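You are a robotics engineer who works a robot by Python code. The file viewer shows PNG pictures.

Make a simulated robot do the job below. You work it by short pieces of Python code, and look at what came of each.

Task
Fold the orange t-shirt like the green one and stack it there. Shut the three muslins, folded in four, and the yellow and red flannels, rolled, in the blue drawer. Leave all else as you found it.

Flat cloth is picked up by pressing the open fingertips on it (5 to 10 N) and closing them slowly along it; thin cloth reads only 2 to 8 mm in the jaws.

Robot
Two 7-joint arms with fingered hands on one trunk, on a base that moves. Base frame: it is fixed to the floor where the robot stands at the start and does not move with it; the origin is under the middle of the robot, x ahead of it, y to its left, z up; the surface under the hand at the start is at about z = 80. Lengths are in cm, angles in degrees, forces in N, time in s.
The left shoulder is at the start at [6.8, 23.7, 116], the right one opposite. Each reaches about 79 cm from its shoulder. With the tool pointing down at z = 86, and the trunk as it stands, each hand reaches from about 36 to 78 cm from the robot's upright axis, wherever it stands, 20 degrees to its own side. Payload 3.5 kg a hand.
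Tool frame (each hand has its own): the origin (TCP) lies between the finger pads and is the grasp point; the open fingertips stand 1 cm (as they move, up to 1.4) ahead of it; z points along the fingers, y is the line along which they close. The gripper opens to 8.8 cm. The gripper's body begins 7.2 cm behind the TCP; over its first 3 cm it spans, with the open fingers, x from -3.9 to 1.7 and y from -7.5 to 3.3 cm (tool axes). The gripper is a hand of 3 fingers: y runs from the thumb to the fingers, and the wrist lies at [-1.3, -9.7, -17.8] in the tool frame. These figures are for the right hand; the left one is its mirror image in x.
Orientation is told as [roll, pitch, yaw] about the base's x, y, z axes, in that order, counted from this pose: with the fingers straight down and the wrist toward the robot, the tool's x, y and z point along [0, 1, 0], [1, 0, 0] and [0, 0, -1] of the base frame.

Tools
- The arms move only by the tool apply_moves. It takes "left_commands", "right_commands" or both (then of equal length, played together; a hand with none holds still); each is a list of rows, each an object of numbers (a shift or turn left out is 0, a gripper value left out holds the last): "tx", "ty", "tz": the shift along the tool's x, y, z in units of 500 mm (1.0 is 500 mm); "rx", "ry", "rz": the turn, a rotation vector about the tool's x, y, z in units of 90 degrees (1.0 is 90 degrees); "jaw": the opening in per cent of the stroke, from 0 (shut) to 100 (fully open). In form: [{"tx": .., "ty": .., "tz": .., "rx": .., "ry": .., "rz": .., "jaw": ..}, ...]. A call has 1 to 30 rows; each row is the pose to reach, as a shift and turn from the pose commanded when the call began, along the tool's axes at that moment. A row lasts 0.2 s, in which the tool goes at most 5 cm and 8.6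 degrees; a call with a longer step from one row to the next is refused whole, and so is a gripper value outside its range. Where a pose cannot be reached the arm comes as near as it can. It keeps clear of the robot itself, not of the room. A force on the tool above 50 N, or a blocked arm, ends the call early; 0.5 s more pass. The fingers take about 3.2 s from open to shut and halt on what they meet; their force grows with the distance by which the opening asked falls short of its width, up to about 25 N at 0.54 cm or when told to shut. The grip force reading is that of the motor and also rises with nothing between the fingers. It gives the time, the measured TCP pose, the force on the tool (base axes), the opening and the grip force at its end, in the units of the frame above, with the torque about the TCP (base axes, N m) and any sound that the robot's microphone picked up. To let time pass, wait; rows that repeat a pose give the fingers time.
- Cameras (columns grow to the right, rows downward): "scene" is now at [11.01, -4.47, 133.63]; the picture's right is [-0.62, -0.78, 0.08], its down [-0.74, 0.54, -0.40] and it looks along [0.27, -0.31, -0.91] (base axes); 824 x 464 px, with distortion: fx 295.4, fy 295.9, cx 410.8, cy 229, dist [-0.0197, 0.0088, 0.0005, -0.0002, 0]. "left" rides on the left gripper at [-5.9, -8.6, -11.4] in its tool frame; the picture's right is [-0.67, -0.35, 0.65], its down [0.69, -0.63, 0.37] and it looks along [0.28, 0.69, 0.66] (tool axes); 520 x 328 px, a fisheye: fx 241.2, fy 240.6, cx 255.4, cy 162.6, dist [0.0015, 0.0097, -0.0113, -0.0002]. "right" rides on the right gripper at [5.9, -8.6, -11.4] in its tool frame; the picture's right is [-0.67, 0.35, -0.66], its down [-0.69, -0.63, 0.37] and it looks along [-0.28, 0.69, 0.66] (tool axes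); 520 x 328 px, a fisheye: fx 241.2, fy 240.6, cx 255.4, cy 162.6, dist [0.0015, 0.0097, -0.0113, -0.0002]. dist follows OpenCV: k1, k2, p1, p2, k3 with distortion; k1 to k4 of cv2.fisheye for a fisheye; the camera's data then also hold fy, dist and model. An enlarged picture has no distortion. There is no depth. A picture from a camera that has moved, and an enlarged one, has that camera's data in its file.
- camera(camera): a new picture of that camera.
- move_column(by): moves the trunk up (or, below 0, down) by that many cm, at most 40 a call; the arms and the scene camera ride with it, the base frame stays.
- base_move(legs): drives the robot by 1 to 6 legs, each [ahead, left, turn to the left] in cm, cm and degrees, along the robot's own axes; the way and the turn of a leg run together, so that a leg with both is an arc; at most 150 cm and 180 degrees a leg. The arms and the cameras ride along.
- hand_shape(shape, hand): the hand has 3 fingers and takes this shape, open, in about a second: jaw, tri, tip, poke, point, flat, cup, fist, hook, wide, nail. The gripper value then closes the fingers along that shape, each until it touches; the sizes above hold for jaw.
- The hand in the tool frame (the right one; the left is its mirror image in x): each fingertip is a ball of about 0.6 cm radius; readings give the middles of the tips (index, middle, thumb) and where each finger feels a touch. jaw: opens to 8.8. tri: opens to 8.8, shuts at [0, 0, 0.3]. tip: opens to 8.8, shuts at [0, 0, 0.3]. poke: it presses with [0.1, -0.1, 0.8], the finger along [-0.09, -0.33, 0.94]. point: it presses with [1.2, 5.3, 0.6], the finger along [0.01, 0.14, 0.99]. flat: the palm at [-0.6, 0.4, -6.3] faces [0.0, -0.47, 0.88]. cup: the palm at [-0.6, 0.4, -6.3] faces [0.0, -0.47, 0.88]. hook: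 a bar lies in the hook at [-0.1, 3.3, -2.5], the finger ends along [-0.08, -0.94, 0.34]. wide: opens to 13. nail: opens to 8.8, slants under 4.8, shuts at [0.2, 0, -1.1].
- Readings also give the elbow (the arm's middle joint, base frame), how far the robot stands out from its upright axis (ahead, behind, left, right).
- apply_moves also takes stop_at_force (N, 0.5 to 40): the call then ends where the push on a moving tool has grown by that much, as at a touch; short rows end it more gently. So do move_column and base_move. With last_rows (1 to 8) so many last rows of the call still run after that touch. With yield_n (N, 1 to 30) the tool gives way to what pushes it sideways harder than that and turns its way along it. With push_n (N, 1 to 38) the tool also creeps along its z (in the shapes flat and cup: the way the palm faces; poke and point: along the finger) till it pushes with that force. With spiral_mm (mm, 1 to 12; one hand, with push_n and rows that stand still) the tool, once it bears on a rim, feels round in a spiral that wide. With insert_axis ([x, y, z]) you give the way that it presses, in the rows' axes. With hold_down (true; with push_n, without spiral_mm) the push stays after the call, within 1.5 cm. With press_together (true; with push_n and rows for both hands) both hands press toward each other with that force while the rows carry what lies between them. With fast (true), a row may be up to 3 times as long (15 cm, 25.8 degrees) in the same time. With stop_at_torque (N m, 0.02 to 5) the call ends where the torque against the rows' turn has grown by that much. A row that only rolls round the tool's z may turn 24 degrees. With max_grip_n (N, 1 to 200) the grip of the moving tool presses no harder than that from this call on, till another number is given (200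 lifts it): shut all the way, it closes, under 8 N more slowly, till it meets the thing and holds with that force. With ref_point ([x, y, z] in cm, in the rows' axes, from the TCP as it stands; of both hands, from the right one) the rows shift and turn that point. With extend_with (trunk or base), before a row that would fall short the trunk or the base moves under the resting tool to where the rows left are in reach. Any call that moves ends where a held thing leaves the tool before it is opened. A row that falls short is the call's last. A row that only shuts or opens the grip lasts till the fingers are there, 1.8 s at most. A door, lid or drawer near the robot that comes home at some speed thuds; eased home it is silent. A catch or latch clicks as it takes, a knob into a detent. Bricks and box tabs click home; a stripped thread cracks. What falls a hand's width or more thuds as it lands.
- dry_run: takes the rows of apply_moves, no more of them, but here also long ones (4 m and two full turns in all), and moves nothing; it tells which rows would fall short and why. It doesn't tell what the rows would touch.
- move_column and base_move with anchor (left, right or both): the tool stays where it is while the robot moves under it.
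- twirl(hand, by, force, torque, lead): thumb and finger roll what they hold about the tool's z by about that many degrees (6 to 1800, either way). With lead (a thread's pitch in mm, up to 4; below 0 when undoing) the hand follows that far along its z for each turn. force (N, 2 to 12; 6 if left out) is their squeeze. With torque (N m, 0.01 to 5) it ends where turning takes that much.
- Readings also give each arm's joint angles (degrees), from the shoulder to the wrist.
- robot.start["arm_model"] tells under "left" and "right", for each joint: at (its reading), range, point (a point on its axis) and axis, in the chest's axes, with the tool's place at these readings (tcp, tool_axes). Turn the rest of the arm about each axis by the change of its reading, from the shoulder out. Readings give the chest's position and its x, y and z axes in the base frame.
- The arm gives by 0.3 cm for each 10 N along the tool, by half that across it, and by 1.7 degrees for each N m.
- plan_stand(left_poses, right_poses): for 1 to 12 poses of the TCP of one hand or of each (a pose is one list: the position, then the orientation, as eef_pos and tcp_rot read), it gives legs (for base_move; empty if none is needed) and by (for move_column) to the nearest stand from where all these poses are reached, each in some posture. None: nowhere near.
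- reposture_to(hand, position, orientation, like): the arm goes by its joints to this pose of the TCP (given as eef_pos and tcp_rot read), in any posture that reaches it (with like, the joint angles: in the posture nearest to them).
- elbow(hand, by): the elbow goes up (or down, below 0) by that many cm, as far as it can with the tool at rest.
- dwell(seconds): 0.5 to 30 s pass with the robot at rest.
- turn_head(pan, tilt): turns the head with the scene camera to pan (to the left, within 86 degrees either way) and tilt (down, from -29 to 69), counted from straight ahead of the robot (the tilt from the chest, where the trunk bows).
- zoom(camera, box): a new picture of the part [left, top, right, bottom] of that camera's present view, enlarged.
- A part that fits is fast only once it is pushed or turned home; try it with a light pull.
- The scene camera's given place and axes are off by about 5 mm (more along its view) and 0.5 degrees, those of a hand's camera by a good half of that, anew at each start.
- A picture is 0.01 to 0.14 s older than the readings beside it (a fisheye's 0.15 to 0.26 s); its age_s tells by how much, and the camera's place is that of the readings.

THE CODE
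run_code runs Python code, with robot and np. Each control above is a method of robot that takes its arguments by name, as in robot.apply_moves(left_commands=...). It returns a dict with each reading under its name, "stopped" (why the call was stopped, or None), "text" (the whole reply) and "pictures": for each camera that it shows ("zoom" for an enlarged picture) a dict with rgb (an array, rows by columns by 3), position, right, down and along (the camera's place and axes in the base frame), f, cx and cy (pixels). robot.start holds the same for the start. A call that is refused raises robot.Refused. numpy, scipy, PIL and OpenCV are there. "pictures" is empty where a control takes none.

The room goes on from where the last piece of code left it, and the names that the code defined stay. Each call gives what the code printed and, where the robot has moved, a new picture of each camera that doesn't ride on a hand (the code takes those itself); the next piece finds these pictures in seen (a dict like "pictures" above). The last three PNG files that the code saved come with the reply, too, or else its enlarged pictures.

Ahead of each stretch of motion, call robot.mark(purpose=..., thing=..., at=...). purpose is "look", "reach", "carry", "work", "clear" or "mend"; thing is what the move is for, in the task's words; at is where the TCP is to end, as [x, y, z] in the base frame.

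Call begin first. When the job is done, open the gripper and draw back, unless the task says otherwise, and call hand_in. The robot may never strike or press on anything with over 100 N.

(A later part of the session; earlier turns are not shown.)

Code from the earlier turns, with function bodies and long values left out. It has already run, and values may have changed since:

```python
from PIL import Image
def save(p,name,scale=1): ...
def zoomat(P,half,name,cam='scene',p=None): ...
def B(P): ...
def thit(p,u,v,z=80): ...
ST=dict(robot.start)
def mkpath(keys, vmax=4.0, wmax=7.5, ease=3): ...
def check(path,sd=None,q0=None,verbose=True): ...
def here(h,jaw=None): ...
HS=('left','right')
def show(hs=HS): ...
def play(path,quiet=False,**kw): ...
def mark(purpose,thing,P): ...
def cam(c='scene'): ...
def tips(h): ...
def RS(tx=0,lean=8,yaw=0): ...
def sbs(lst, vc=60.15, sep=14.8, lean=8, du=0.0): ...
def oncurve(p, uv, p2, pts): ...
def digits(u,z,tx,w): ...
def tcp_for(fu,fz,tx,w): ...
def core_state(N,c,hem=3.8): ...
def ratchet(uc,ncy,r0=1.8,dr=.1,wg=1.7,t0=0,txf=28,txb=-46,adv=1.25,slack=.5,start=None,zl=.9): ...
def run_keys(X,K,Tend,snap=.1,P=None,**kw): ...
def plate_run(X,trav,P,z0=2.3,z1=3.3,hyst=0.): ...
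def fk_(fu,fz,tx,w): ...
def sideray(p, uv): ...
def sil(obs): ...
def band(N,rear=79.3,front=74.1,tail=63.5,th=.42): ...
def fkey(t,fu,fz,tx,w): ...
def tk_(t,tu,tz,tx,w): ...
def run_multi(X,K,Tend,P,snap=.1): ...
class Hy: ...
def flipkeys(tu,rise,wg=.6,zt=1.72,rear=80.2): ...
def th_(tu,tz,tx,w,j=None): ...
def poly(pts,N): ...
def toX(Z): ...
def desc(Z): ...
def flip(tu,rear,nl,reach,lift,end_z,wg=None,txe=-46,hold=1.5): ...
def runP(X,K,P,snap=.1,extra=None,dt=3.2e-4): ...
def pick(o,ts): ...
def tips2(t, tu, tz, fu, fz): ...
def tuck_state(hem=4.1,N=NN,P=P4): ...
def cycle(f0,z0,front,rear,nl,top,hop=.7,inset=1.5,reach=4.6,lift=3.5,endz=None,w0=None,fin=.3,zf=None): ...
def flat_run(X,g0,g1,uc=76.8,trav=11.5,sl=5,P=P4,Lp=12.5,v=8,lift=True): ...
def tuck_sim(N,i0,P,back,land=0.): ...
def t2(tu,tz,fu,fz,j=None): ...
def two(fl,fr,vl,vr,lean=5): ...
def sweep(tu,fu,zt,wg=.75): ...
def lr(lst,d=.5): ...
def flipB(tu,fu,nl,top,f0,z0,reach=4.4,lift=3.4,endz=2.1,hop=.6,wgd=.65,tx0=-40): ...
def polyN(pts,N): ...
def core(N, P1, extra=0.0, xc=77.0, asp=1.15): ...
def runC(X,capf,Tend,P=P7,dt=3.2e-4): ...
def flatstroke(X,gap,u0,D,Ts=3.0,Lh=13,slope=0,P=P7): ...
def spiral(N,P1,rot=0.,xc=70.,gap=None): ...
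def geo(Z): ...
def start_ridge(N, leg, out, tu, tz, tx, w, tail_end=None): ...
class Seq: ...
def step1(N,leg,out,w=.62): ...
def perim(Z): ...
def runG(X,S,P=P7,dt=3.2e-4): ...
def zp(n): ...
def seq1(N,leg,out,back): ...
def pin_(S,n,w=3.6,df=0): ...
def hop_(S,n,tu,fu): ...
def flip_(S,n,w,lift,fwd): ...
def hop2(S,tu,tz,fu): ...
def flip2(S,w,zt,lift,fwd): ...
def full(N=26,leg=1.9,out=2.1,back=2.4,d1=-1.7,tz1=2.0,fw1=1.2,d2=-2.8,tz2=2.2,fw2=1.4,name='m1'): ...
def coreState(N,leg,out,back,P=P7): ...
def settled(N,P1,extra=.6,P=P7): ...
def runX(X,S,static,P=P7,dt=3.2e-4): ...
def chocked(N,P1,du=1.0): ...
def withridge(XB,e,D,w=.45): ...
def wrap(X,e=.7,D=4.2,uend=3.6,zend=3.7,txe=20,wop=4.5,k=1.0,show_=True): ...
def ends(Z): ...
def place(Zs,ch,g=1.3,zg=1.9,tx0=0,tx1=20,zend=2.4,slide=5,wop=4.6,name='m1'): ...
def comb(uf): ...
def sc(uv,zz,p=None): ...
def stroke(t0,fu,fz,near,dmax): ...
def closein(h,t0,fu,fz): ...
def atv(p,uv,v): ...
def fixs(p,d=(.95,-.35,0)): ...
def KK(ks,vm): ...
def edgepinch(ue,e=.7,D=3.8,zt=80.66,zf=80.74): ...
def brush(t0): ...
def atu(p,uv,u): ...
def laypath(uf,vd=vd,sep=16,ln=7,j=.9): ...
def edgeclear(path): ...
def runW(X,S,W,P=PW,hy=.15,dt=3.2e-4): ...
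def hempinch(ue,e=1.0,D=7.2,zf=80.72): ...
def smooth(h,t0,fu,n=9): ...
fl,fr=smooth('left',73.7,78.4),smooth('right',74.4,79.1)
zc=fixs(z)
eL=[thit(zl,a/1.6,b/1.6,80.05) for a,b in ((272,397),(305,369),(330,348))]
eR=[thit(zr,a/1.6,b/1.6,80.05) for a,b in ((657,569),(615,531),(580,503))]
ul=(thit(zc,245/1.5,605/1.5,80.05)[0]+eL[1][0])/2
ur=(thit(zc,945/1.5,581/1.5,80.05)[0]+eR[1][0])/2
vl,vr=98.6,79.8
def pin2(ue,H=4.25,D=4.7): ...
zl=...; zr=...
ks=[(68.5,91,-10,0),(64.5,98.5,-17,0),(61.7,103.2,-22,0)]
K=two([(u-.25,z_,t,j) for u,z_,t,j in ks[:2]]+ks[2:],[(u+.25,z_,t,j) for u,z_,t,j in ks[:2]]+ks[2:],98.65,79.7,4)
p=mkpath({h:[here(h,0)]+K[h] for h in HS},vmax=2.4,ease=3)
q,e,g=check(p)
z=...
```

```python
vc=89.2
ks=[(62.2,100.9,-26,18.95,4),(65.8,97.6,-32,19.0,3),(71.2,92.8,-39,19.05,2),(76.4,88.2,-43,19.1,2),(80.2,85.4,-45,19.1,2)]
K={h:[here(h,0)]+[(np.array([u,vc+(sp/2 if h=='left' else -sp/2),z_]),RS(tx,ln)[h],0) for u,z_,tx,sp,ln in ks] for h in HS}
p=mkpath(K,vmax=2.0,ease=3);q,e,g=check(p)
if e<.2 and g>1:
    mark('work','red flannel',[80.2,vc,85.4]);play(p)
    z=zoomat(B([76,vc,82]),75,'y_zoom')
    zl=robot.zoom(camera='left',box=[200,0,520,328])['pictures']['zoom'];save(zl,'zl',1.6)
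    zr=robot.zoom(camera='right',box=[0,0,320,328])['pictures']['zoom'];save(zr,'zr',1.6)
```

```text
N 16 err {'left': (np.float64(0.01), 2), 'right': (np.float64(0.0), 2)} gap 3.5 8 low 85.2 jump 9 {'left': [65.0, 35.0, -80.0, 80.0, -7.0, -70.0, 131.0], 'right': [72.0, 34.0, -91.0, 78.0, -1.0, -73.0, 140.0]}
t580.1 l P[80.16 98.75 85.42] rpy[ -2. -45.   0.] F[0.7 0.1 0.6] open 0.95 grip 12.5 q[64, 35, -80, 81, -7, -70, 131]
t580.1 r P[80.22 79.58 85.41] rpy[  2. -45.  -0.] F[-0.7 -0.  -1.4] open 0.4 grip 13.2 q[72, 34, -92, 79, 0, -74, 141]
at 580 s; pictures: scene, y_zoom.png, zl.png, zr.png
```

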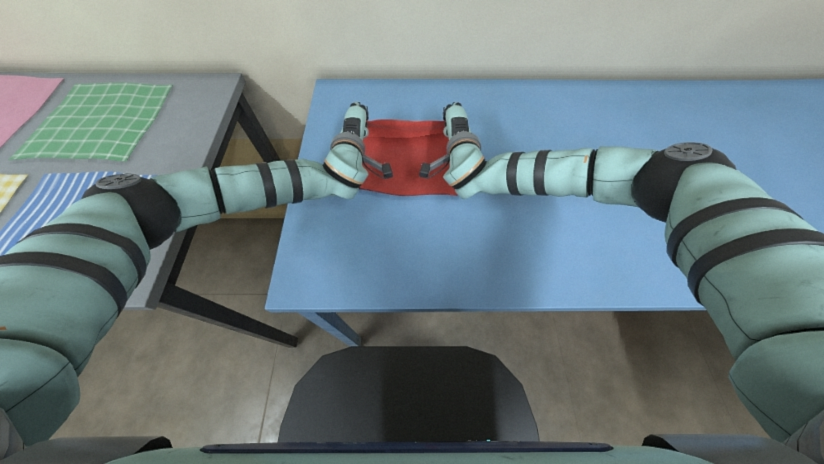

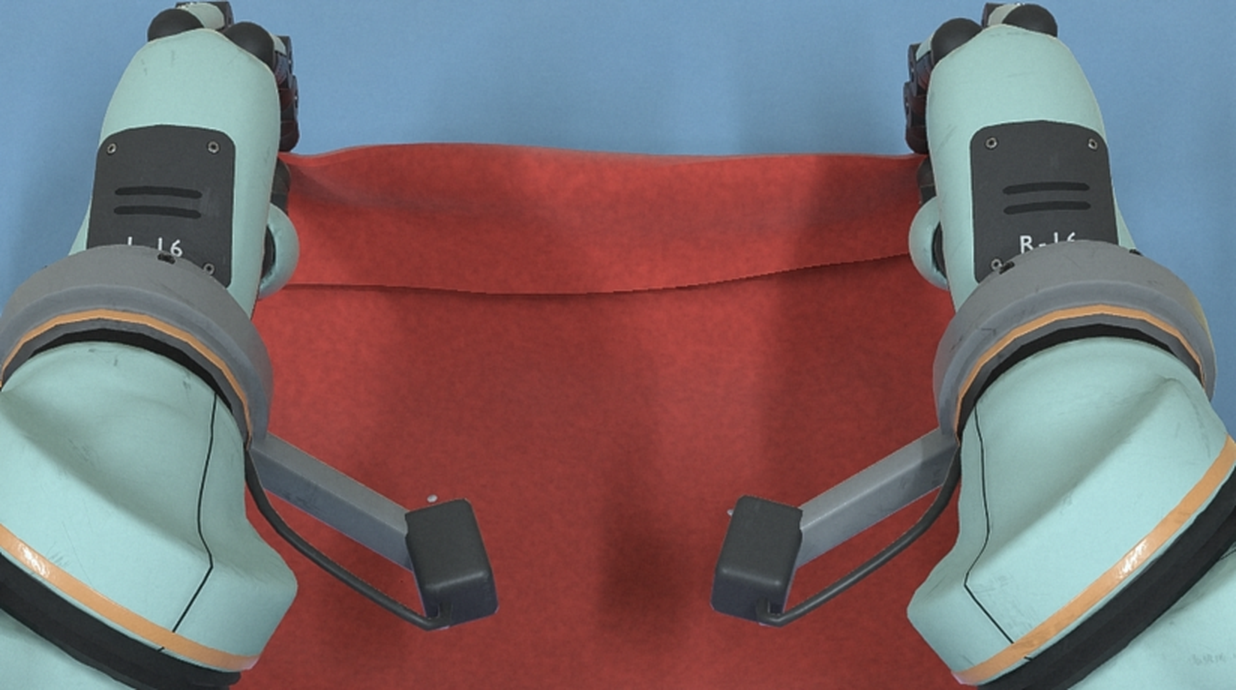

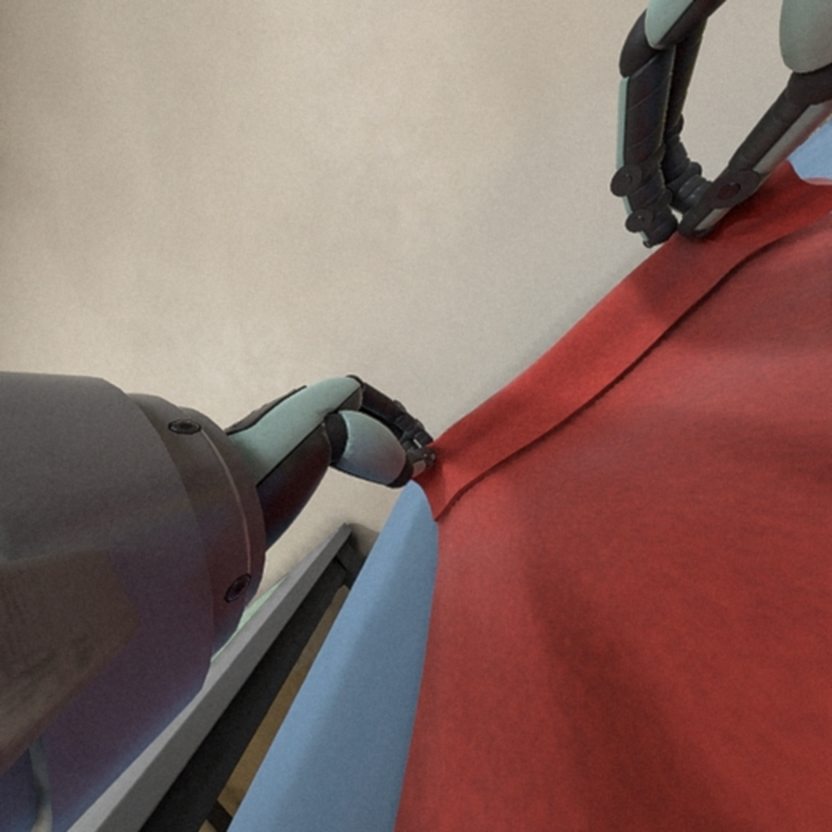

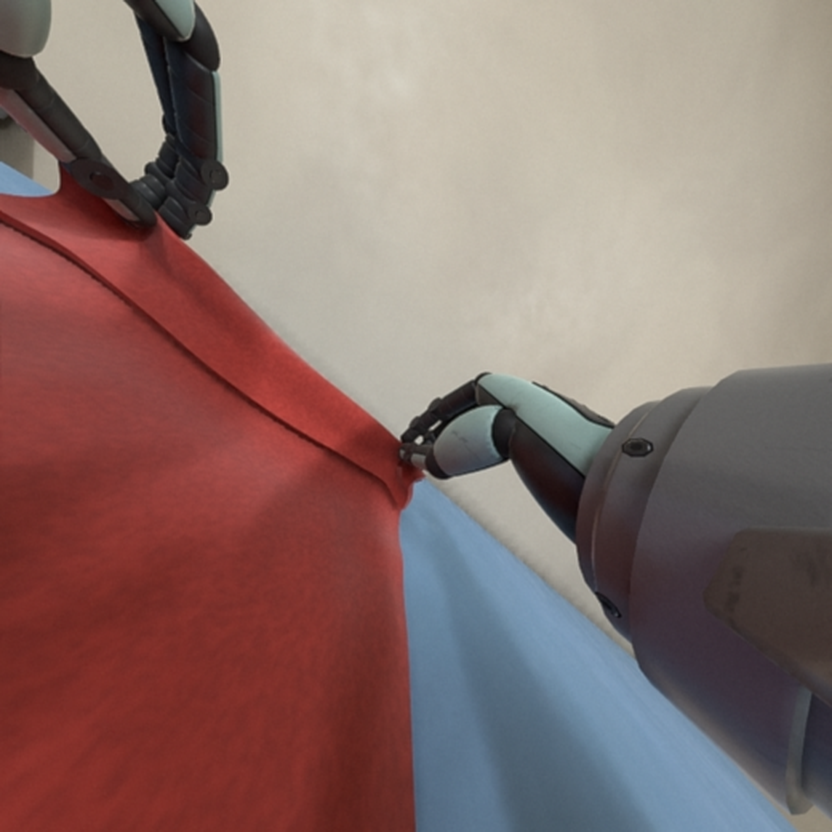

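```python
zc=fixs(z)
hemL=np.array([(436,521),(460,490),(500,463),(560,422),(610,382),(660,335),(710,288),(760,248),(820,215)])/1.6
hemR=np.array([(0,220),(60,252),(120,295),(180,343),(250,400),(320,444),(380,480),(400,512)])/1.6
for uv in ((295,285),(400,286),(500,293),(620,290),(740,279),(830,264),(905,255)):
    print('hem',uv,oncurve(zc,np.array(uv)/1.5,zl,hemL),oncurve(zc,np.array(uv)/1.5,zr,hemR))
topL=np.array([(436,442),(510,383),(590,315),(670,240)])/1.6;topR=np.array([(160,217),(220,278),(300,358),(400,440)])/1.6
for uv in ((420,143),(630,154),(850,154)): print('top',oncurve(zc,np.array(uv)/1.5,zl,topL),oncurve(zc,np.array(uv)/1.5,zr,topR))
for h in HS: print(h,np.round(tips(h),2).tolist())
s=fixs(cam('scene'));print('tail end',[np.round(thit(s,a,b,80.2),1) for a,b in ((365,190),(410,196),(455,195))])
a1=robot.zoom(camera='left',box=[235,175,305,245])['pictures']['zoom'];a2=robot.zoom(camera='right',box=[215,175,285,245])['pictures']['zoom']
Image.fromarray(np.hstack([a1['rgb'],a2['rgb']])).save('ya.png')
```

```text
hem (295, 285) (array([79.9, 98.4, 81.5]), np.float64(0.5)) (array([79.6, 98.3, 81.7]), np.float64(0.0))
hem (400, 286) (array([80.1, 95.3, 81.2]), np.float64(0.1)) (array([79.5, 95.2, 81.8]), np.float64(0.4))
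hem (500, 293) (array([79.9, 92.3, 81.1]), np.float64(0.3)) (array([79.1, 92.3, 81.9]), np.float64(0.3))
hem (620, 290) (array([80.1, 88.8, 81. ]), np.float64(0.1)) (array([79.4, 88.8, 81.7]), np.float64(0.7))
hem (740, 279) (array([80.3, 85.2, 81.2]), np.float64(0.5)) (array([79.5, 85.3, 82. ]), np.float64(0.1))
hem (830, 264) (array([80.9, 82.6, 81.1]), np.float64(0.3)) (array([79.9, 82.7, 82.2]), np.float64(0.2))
hem (905, 255) (array([81. , 80.3, 81.5]), np.float64(0.3)) (array([80. , 80.5, 82.4]), np.float64(0.2))
top (array([81.9, 94.5, 84.9]), np.float64(0.4)) (array([81.2, 94.4, 85.5]), np.float64(0.3))
top (array([81.6, 88.5, 84.8]), np.float64(0.2)) (array([81. , 88.5, 85.3]), np.float64(0.6))
top (array([81.5, 82.2, 84.8]), np.float64(0.1)) (array([80.6, 82.3, 85.6]), np.float64(0.5))
left [[81.05, 98.26, 85.9], [80.85, 99.64, 85.84], [79.99, 98.62, 85.25]]
right [[81.04, 80.22, 85.76], [80.81, 78.56, 85.69], [80.05, 79.76, 85.05]]
tail end [array([65.4, 98.3, 80.2]), array([63.7, 88.4, 80.2]), array([63.9, 78.6, 80.2])]
at 580 s; pictures: ya.png
```

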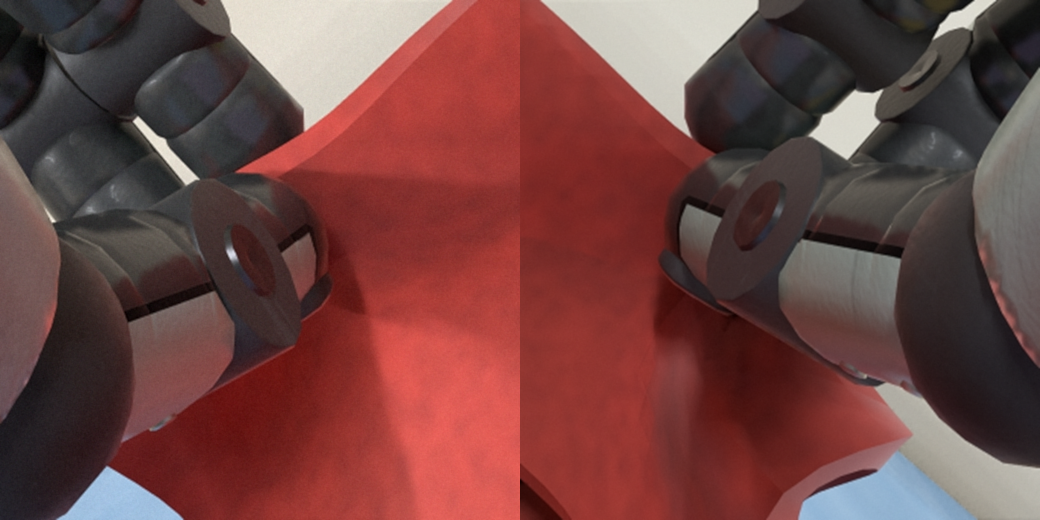

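```python
vl,vr=98.73,79.62
ks=[(80.05,84.65,-45,0),(79.45,84.35,-45,0),(78.55,84.2,-45.5,0),(77.65,83.75,-46,0),(76.95,83.0,-46,0),(76.45,82.35,-46,0),(76.2,81.95,-46,0)]
p=two(ks,ks,vl,vr,2);q,e,g=check(p)
mark('work','red flannel',[76.2,vc,82]);play(p)
z=zoomat(B([76,vc,82]),70,'y_zoom')
zl=robot.zoom(camera='left',box=[200,0,520,328])['pictures']['zoom'];save(zl,'zl',1.6)
zr=robot.zoom(camera='right',box=[0,0,320,328])['pictures']['zoom'];save(zr,'zr',1.6)
```

```text
N 7 err {'left': (np.float64(0.02), 4), 'right': (np.float64(0.02), 4)} gap 3.5 4 low 81.5 jump 2 {'left': [58.0, 34.0, -81.0, 83.0, -12.0, -75.0, 135.0], 'right': [67.0, 34.0, -93.0, 82.0, -5.0, -80.0, 145.0]}
t581.8 l P[76.25 98.77 81.97] rpy[ -2. -46.   0.] F[-0.1  1.3 -0.1] open 0.95 grip 12.5 q[58, 35, -81, 84, -12, -76, 135]
t581.8 r P[76.22 79.61 81.95] rpy[  2. -46.  -0.] F[ 0.2  0.  -0.2] open 0.4 grip 13.3 q[67, 34, -93, 83, -5, -81, 145]
at 582 s; pictures: scene, y_zoom.png, zl.png, zr.png
```

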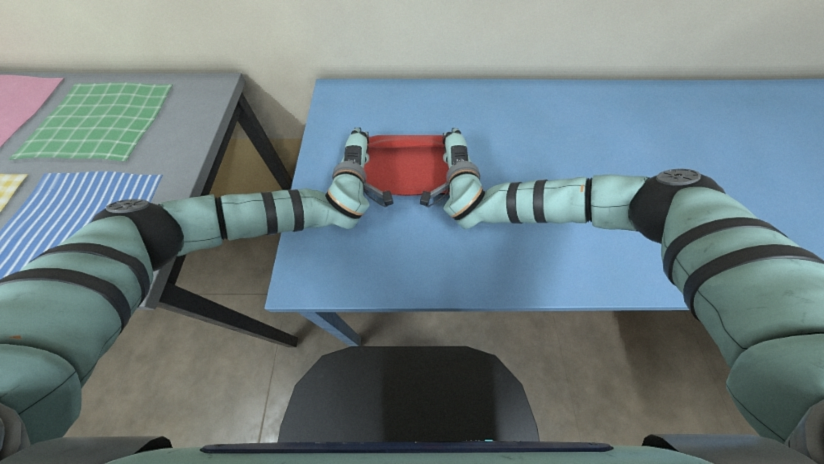

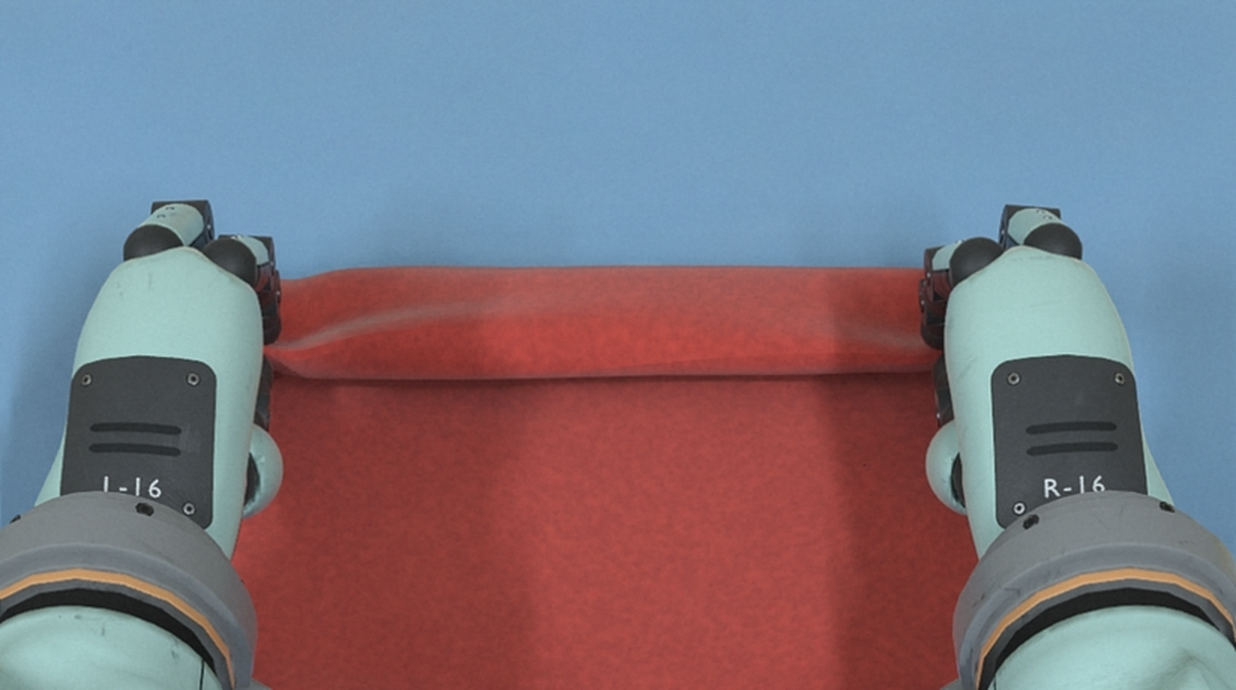

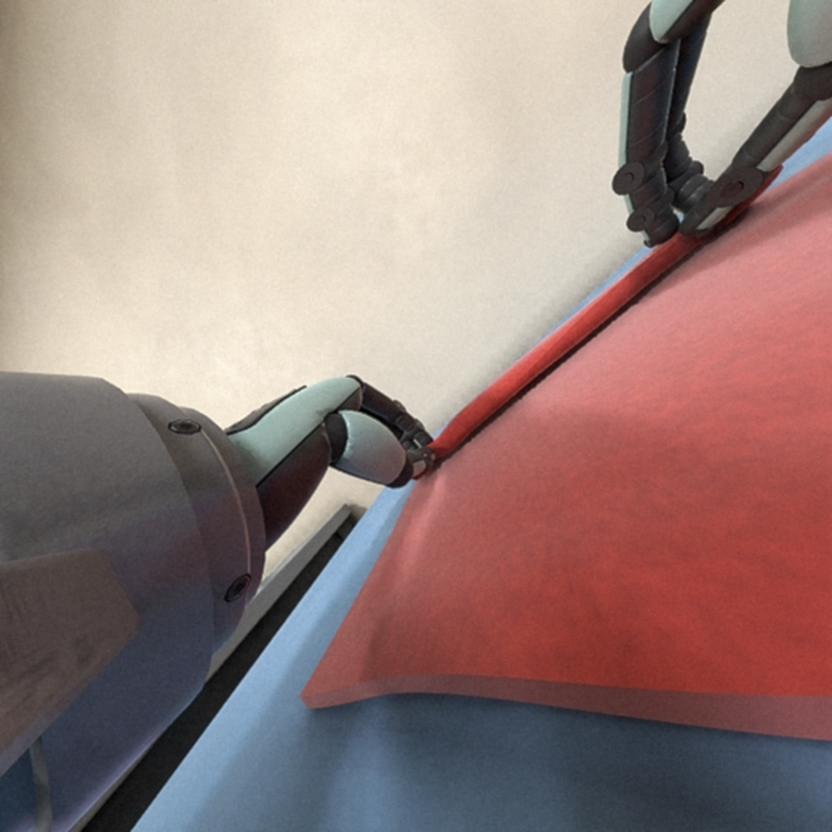

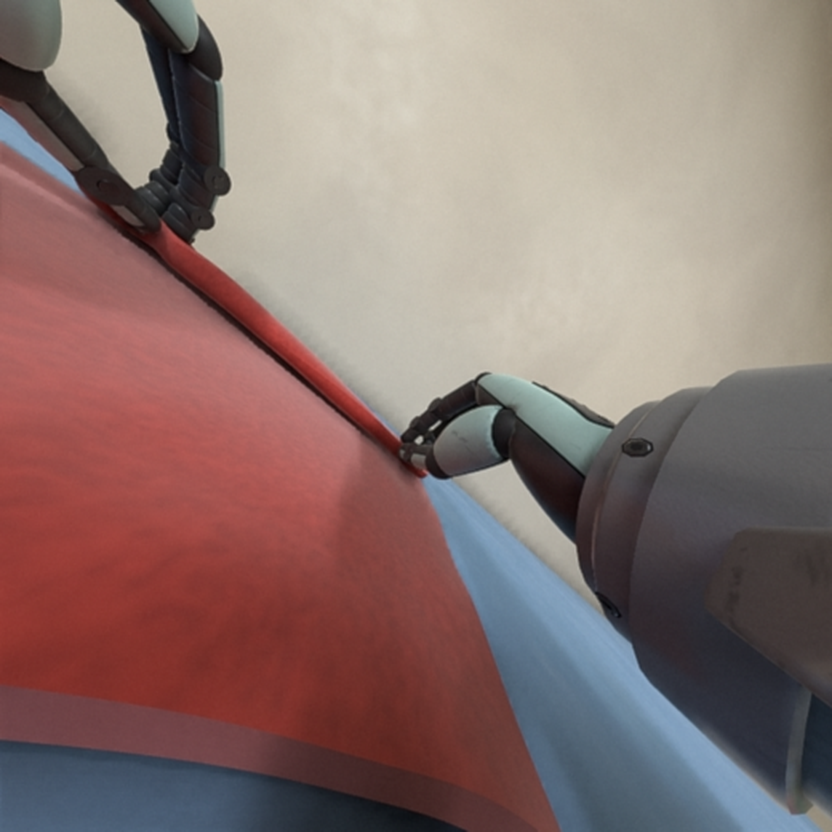

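```python
for h in HS: print(h,np.round(tips(h),2).tolist())
tu,tz=75.9,81.4
ks=[th_(tu,tz,-46,1.2,5),th_(tu,tz,-46,1.75,5),th_(tu,tz,-46,2.1,2.1),th_(tu,tz,-46,2.1,2.1)]
mark('clear','red flannel',[ks[-1][0],vc,ks[-1][1]]);play(two(ks,ks,vl,vr,2))
vm=(vl+vr)/2;u0,z0=ks[-1][:2];sp=(vl-vr)/2
p1=KK([(u0+.3*min(1,i/3),z0,-46,sp+d,2,2.2) for i,d in enumerate((.4,1.1,2.0,3.0,4.0,4.8),1)],vm)
K=KK([(u0+.3,z0,-46,sp+4.8,2,2.2),(u0-.6,84.2,-42,sp+5.5,2,2.3),(74,87.5,-28,14,3,2.5),(69.5,87.8,-10,10.8,4,2.6),(67.2,85.0,0,9.4,4,2.7)],vm)
p2=mkpath(K,vmax=2.8,wmax=7,ease=1);p={h:p1[h]+p2[h] for h in HS};q,e,g=check(p)
if min(ST[h+'_opening'] for h in HS)>1.8 and max(ST[h+'_grip_force'] for h in HS)<4 and e<.2:
    mark('clear','red flannel',[67.2,vm,85]);play(p)
z=zoomat(B([72,vc,81]),75,'y_zoom')
zl=robot.zoom(camera='left',box=[180,20,480,300])['pictures']['zoom'];save(zl,'zl',1.6)
zr=robot.zoom(camera='right',box=[40,20,340,300])['pictures']['zoom'];save(zr,'zr',1.6)
```

```text
left [[77.14, 98.28, 82.46], [76.94, 99.67, 82.4], [75.95, 98.7, 81.79]]
right [[77.03, 80.25, 82.32], [76.82, 78.6, 82.24], [76.05, 79.78, 81.58]]
t582.8 l P[76.9  98.71 82.66] rpy[ -2. -46.   0.] F[-0.7  3.4 -0.9] open 2.2 grip 0.1 q[59, 35, -80, 84, -12, -75, 134]
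t582.8 r P[76.91 79.62 82.79] rpy[  2. -46.  -0.] F[ 0.7  0.6 -1.4] open 2.12 grip 0.0 q[68, 34, -92, 83, -4, -80, 144]
N 13 err {'left': (np.float64(0.01), 4), 'right': (np.float64(0.02), 4)} gap 4.0 12 low 82.3 jump 13 {'left': [74.0, 47.0, -79.0, 104.0, 60.0, -79.0, 109.0], 'right': [86.0, 47.0, -94.0, 103.0, 60.0, -69.0, 115.0]}
t585.8 l P[67.22 98.59 85.04] rpy[-4.  0. -0.] F[ 3.1 -0.1 -1.1] open 2.65 grip 0.0 q[75, 48, -80, 104, 60, -78, 110]
t585.8 r P[67.21 79.79 85.  ] rpy[ 4.  0. -0.] F[ 1.9 -0.4 -0.7] open 2.7 grip 0.0 q[86, 47, -94, 103, 61, -71, 116]
at 586 s; pictures: scene, y_zoom.png, zl.png, zr.png
```

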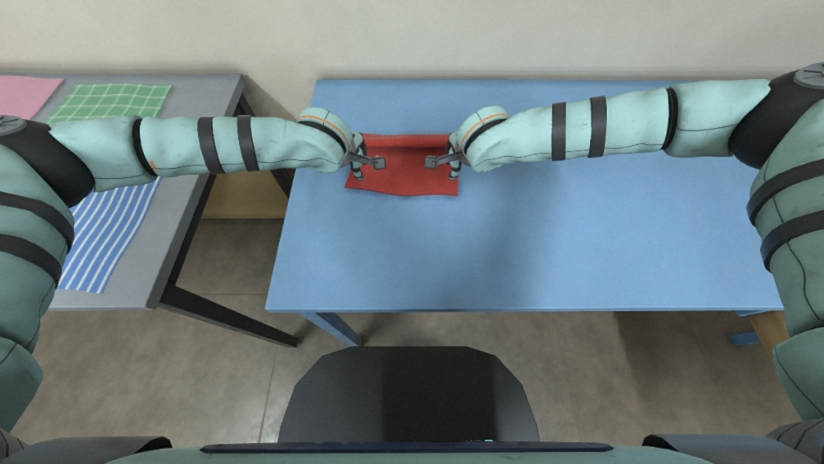

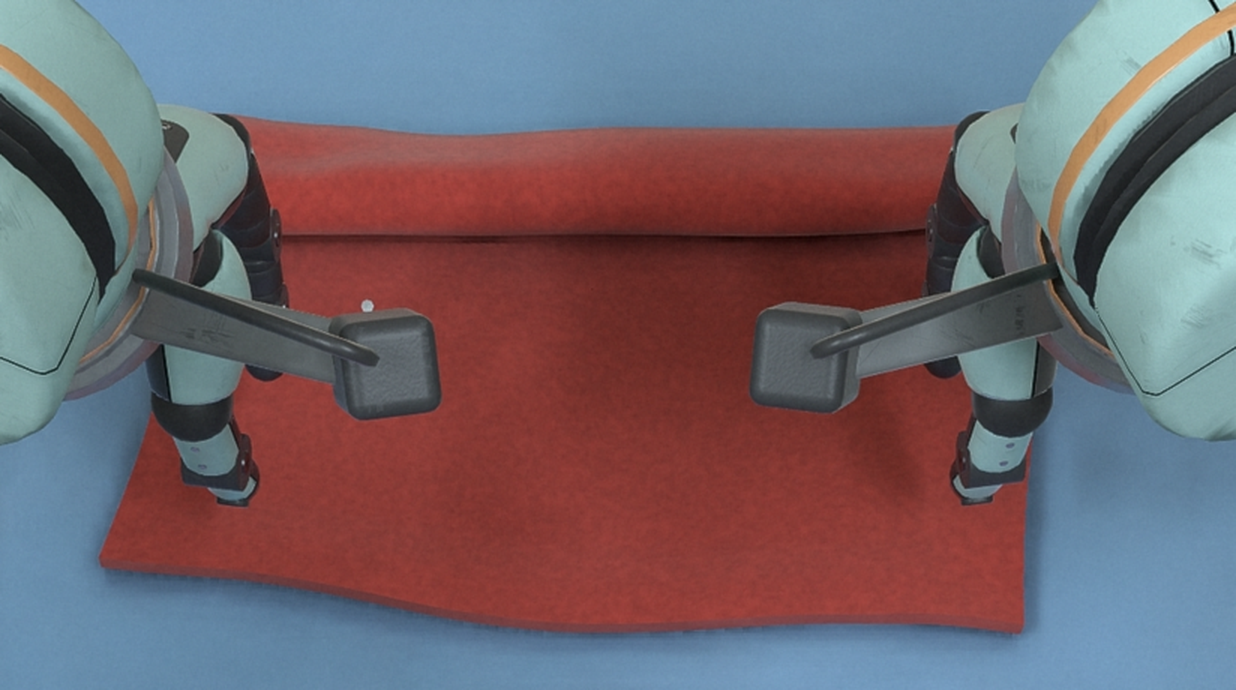

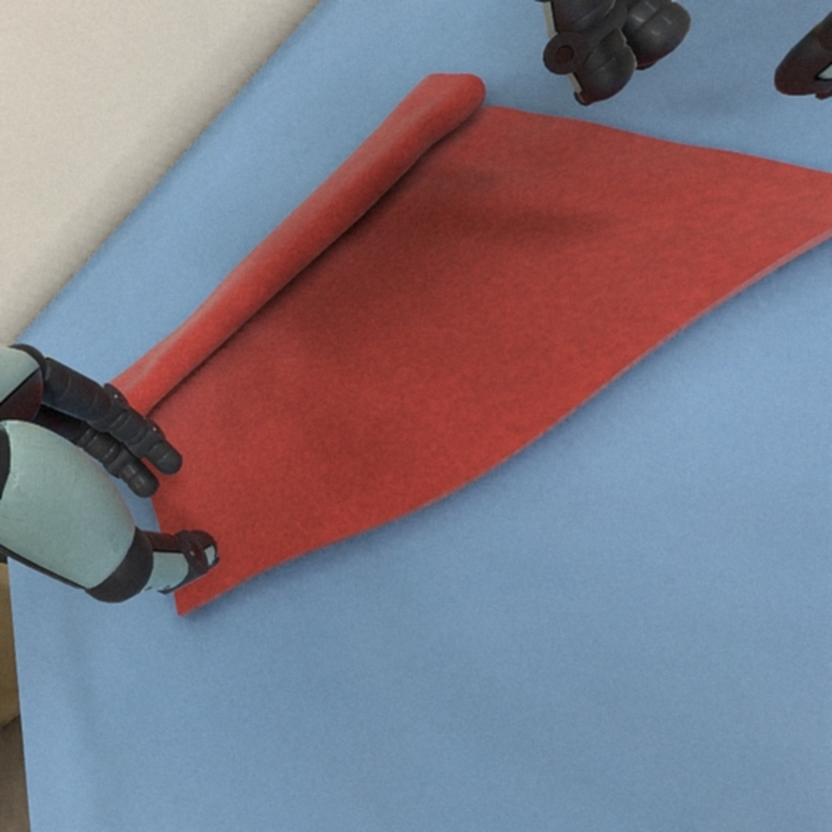

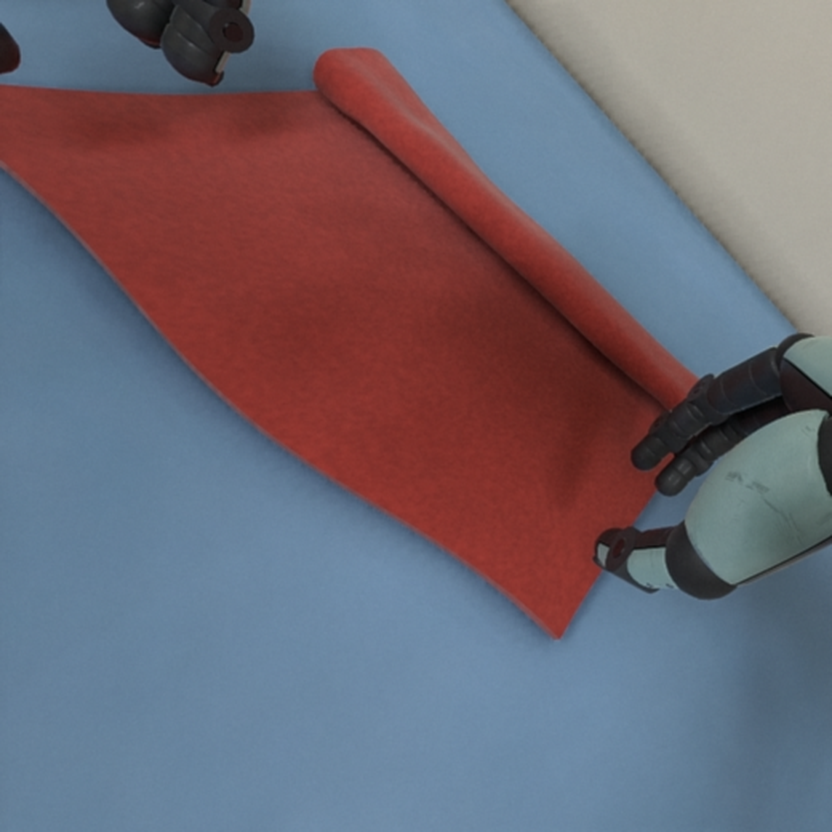

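```python
zc=fixs(z)
print('edge L',[np.round(thit(zl,a/1.6,b/1.6,80.05),1) for a,b in ((180,617),(225,592),(270,571),(420,512),(560,425))])
print('edge R',[np.round(thit(zr,a/1.6,b/1.6,80.05),1) for a,b in ((558,640),(505,596),(450,553),(300,462),(150,328))])
print('edge S',[np.round(thit(zc,a/1.5,b/1.5,80.05),1) for a,b in ((101,567),(200,576),(300,592),(580,633),(900,625),(1022,634))])
print('near',[np.round(thit(zc,a/1.5,b/1.5,81),1) for a,b in ((290,235),(600,234),(900,231))],'far',[np.round(thit(zc,a/1.5,b/1.5,81.7),1) for a,b in ((260,120),(450,135),(640,128),(940,126))])
print('end L',[atv(zr,np.array(uv)/1.6,101.5).tolist() for uv in ((313,72),(328,52),(375,49),(320,92))],'end R',[atv(zl,np.array(uv)/1.6,76.8).tolist() for uv in ((486,92),(472,75),(432,75),(481,106))])
```

```text
edge L [array([ 65.4, 102.8,  80. ]), array([ 65.1, 100.3,  80. ]), array([64.7, 98. , 80. ]), array([63.3, 92.1, 80. ]), array([63. , 87.1, 80. ])]
edge R [array([63.6, 78. , 80. ]), array([63.8, 80.7, 80. ]), array([63.9, 83.4, 80. ]), array([63.6, 89. , 80. ]), array([64.3, 94.7, 80. ])]
edge S [array([ 66.1, 103. ,  80. ]), array([ 65.8, 100.3,  80. ]), array([65.3, 97.5, 80. ]), array([63.9, 89.9, 80. ]), array([64.1, 81.3, 80. ]), array([63.8, 78. , 80. ])]
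near [array([77.1, 98.4, 81. ]), array([77.1, 89.4, 81. ]), array([77.2, 80.6, 81. ])] far [array([80.9, 99.4, 81.7]), array([80.3, 93.8, 81.7]), array([80.5, 88.2, 81.7]), array([80.6, 79.3, 81.7])]
end L [[76.6, 101.5, 81.4], [77.3, 101.5, 82.3], [79.8, 101.5, 82.4], [77.0, 101.5, 80.5]] end R [[75.6, 76.8, 81.6], [76.2, 76.8, 82.4], [78.4, 76.8, 82.3], [75.9, 76.8, 80.9]]
at 586 s; pictures: none, as the robot has not moved
```

```python
(al,bl),(ar,br)=edgepinch(65.35),edgepinch(63.9)
p1=mkpath({h:[here(h)]+two(al,ar,99.7,81.0,4)[h] for h in HS},vmax=1.4,ease=2);p2=two(bl,br,99.7,81.0,4)
c0=78.0
aL=[(-8.2,83.3,0),(-6.1,85.8,3),(-1.3,87.8,6),(2.6,86.3,5),(4.1,84.1,3),(4.5,82.7,2)];aR=[(-9.6,83.6,0),(-7.1,86.8,3),(-1.3,89.2,6),(3.7,87.3,5),(5.5,84.4,3),(5.9,82.7,2)]
dv=(0,-.2,-.6,-1.0,-1.15,-1.15)
K={'left':[p2['left'][-1]]+[(np.array([c0+u,99.7+d,z_]),RS(tx,4)['left'],0) for (u,z_,tx),d in zip(aL,dv)],'right':[p2['right'][-1]]+[(np.array([c0+u,81.0+d,z_]),RS(tx,4)['right'],0) for (u,z_,tx),d in zip(aR,dv)]}
p3=mkpath(K,vmax=2.2,ease=2);q,e,g=check({h:p1[h]+p2[h]+p3[h] for h in HS})
if e<.2:
    mark('reach','red flannel',[68.3,90.3,81]);r=play({h:p1[h]+p2[h] for h in HS},max_grip_n=13)
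    if not r.get('stopped') and min(ST[h+'_opening'] for h in HS)>.3 and max(ST[h+'_opening'] for h in HS)<1.4:
        mark('work','red flannel',[83.2,89.2,82.7]);play(p3)
    z=zoomat(B([80,vc,82]),65,'y_zoom')
    zl=robot.zoom(camera='left',box=[220,60,500,328])['pictures']['zoom'];save(zl,'zl',1.6)
    zr=robot.zoom(camera='right',box=[20,60,300,328])['pictures']['zoom'];save(zr,'zr',1.6)
```

```text
N 24 err {'left': (np.float64(0.02), 0), 'right': (np.float64(0.02), 19)} gap 4.0 0 low 90.2 jump 9 {'left': [80.0, 26.0, -78.0, 47.0, 74.0, -54.0, 66.0], 'right': [84.0, 20.0, -87.0, 35.0, 86.0, -47.0, 58.0]}
t589.1 l P[68.87 99.69 81.19] rpy[-4. -2. -0.] F[ 0.  -0.3  1.7] open 0.78 grip 13.1 q[71, 46, -82, 98, 52, -70, 107]
t589.1 r P[67.44 80.97 81.15] rpy[ 4. -2.  0.] F[-0.5 -0.5  4.1] open 0.8 grip 13.1 q[82, 42, -95, 99, 53, -69, 119]
t592.7 l P[82.5  98.61 82.64] rpy[-4.  2.  0.] F[ 1.   0.3 -1.9] open 0.65 grip 13.3 q[79, 27, -77, 50, 72, -55, 68]
t592.7 r P[83.92 79.84 82.6 ] rpy[ 4.  2. -0.] F[ 0.6  0.6 -0.2] open 0.65 grip 13.4 q[84, 21, -87, 38, 84, -49, 60]
at 593 s; pictures: scene, y_zoom.png, zl.png, zr.png
```

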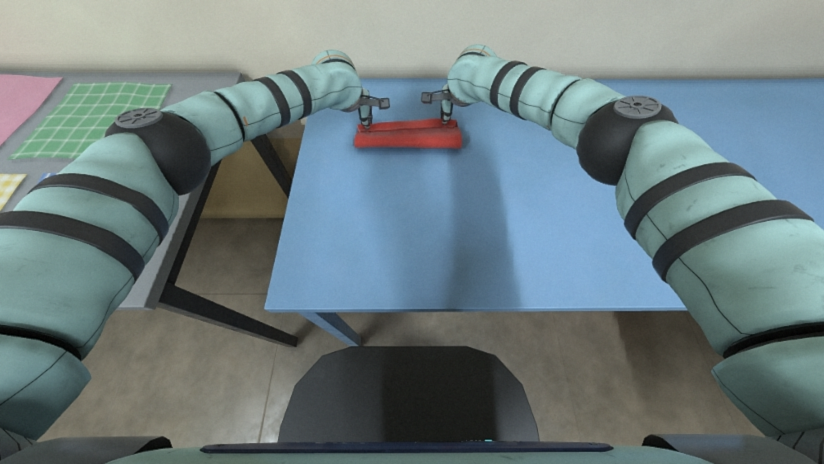

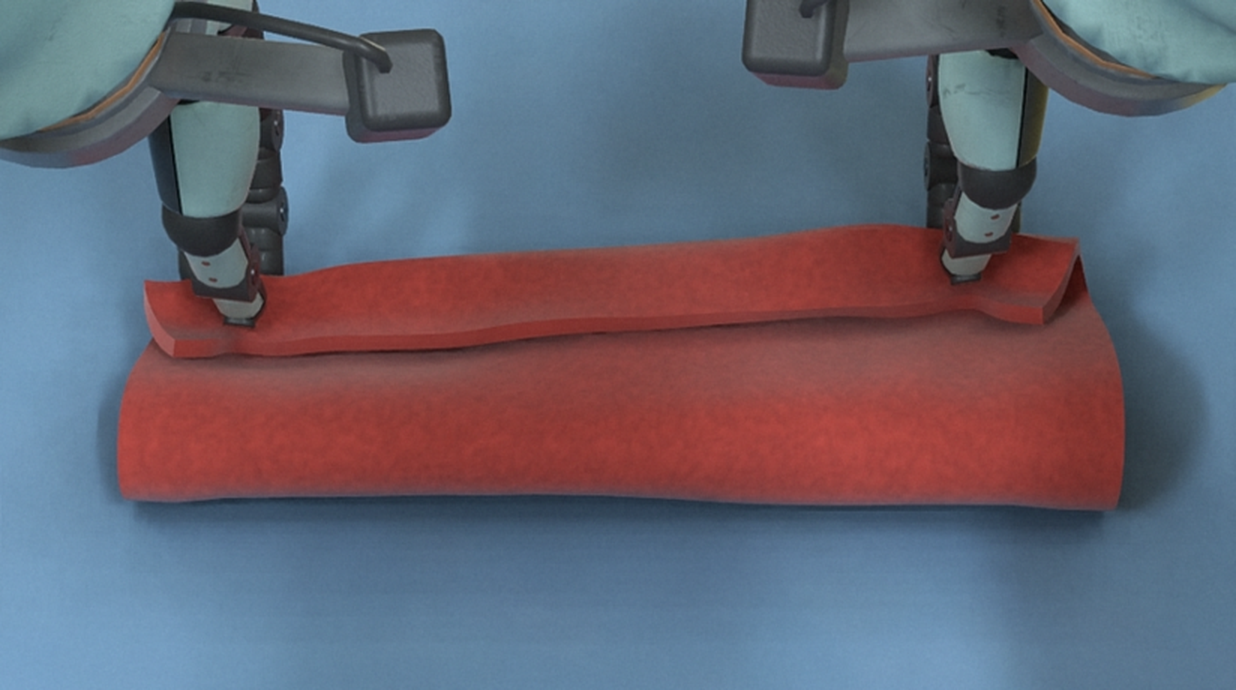

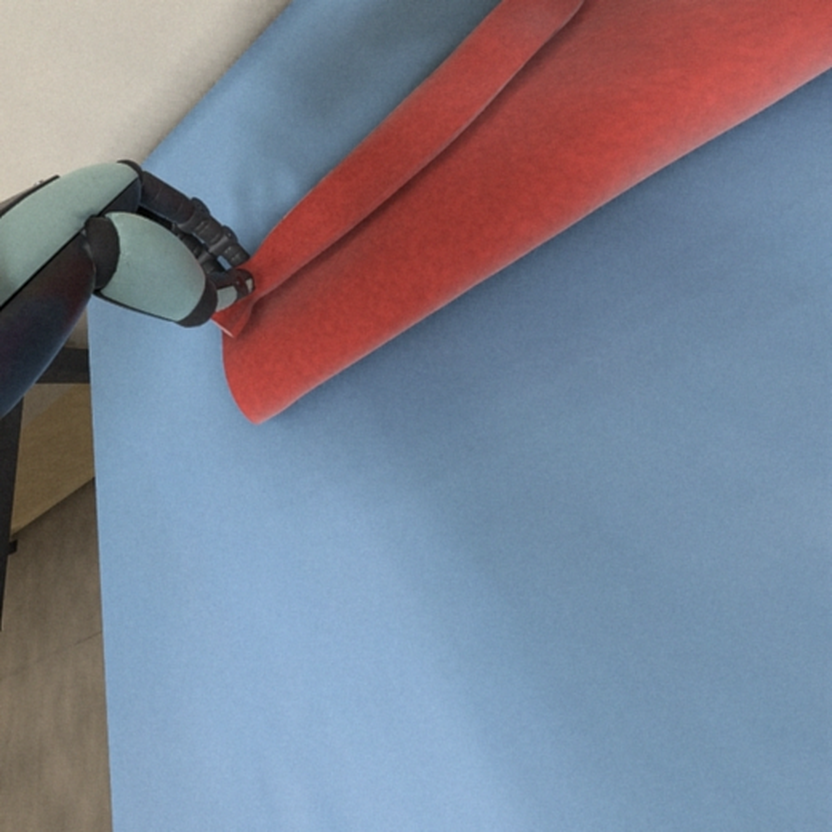

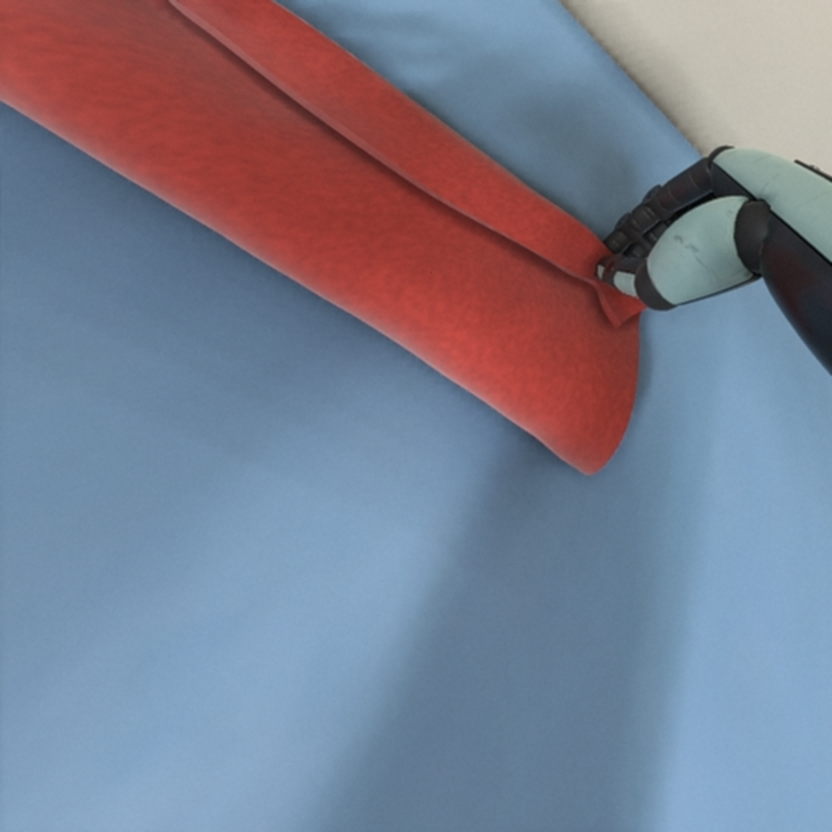

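```python
import inspect
show()
```

```text
t592.7 l P[82.5  98.61 82.64] rpy[-4.  2.  0.] F[ 1.   0.3 -1.9] open 0.65 grip 13.3 q[79, 27, -77, 50, 72, -55, 68]
t592.7 r P[83.92 79.84 82.6 ] rpy[ 4.  2. -0.] F[ 0.6  0.6 -0.2] open 0.65 grip 13.4 q[84, 21, -87, 38, 84, -49, 60]
at 593 s; pictures: none, as the robot has not moved
```

```python
pl=robot.camera(camera='left')['pictures']['left'];pr=robot.camera(camera='right')['pictures']['right']
save(pl,'l',2);save(pr,'r',2)
z=zoomat(B([80,89,82]),90,'z')
print(np.round(tips('left'),2),np.round(tips('right'),2))
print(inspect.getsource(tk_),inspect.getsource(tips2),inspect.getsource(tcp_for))
```

```text
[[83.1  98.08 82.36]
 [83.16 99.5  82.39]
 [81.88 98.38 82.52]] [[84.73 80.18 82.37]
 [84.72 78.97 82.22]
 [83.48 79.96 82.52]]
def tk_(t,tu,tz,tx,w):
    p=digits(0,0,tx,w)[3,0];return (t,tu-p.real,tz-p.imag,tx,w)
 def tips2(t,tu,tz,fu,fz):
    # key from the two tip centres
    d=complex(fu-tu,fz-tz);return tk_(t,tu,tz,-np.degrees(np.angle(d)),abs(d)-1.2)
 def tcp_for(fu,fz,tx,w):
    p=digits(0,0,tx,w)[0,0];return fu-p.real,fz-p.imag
at 593 s; pictures: l.png, r.png, z.png
```

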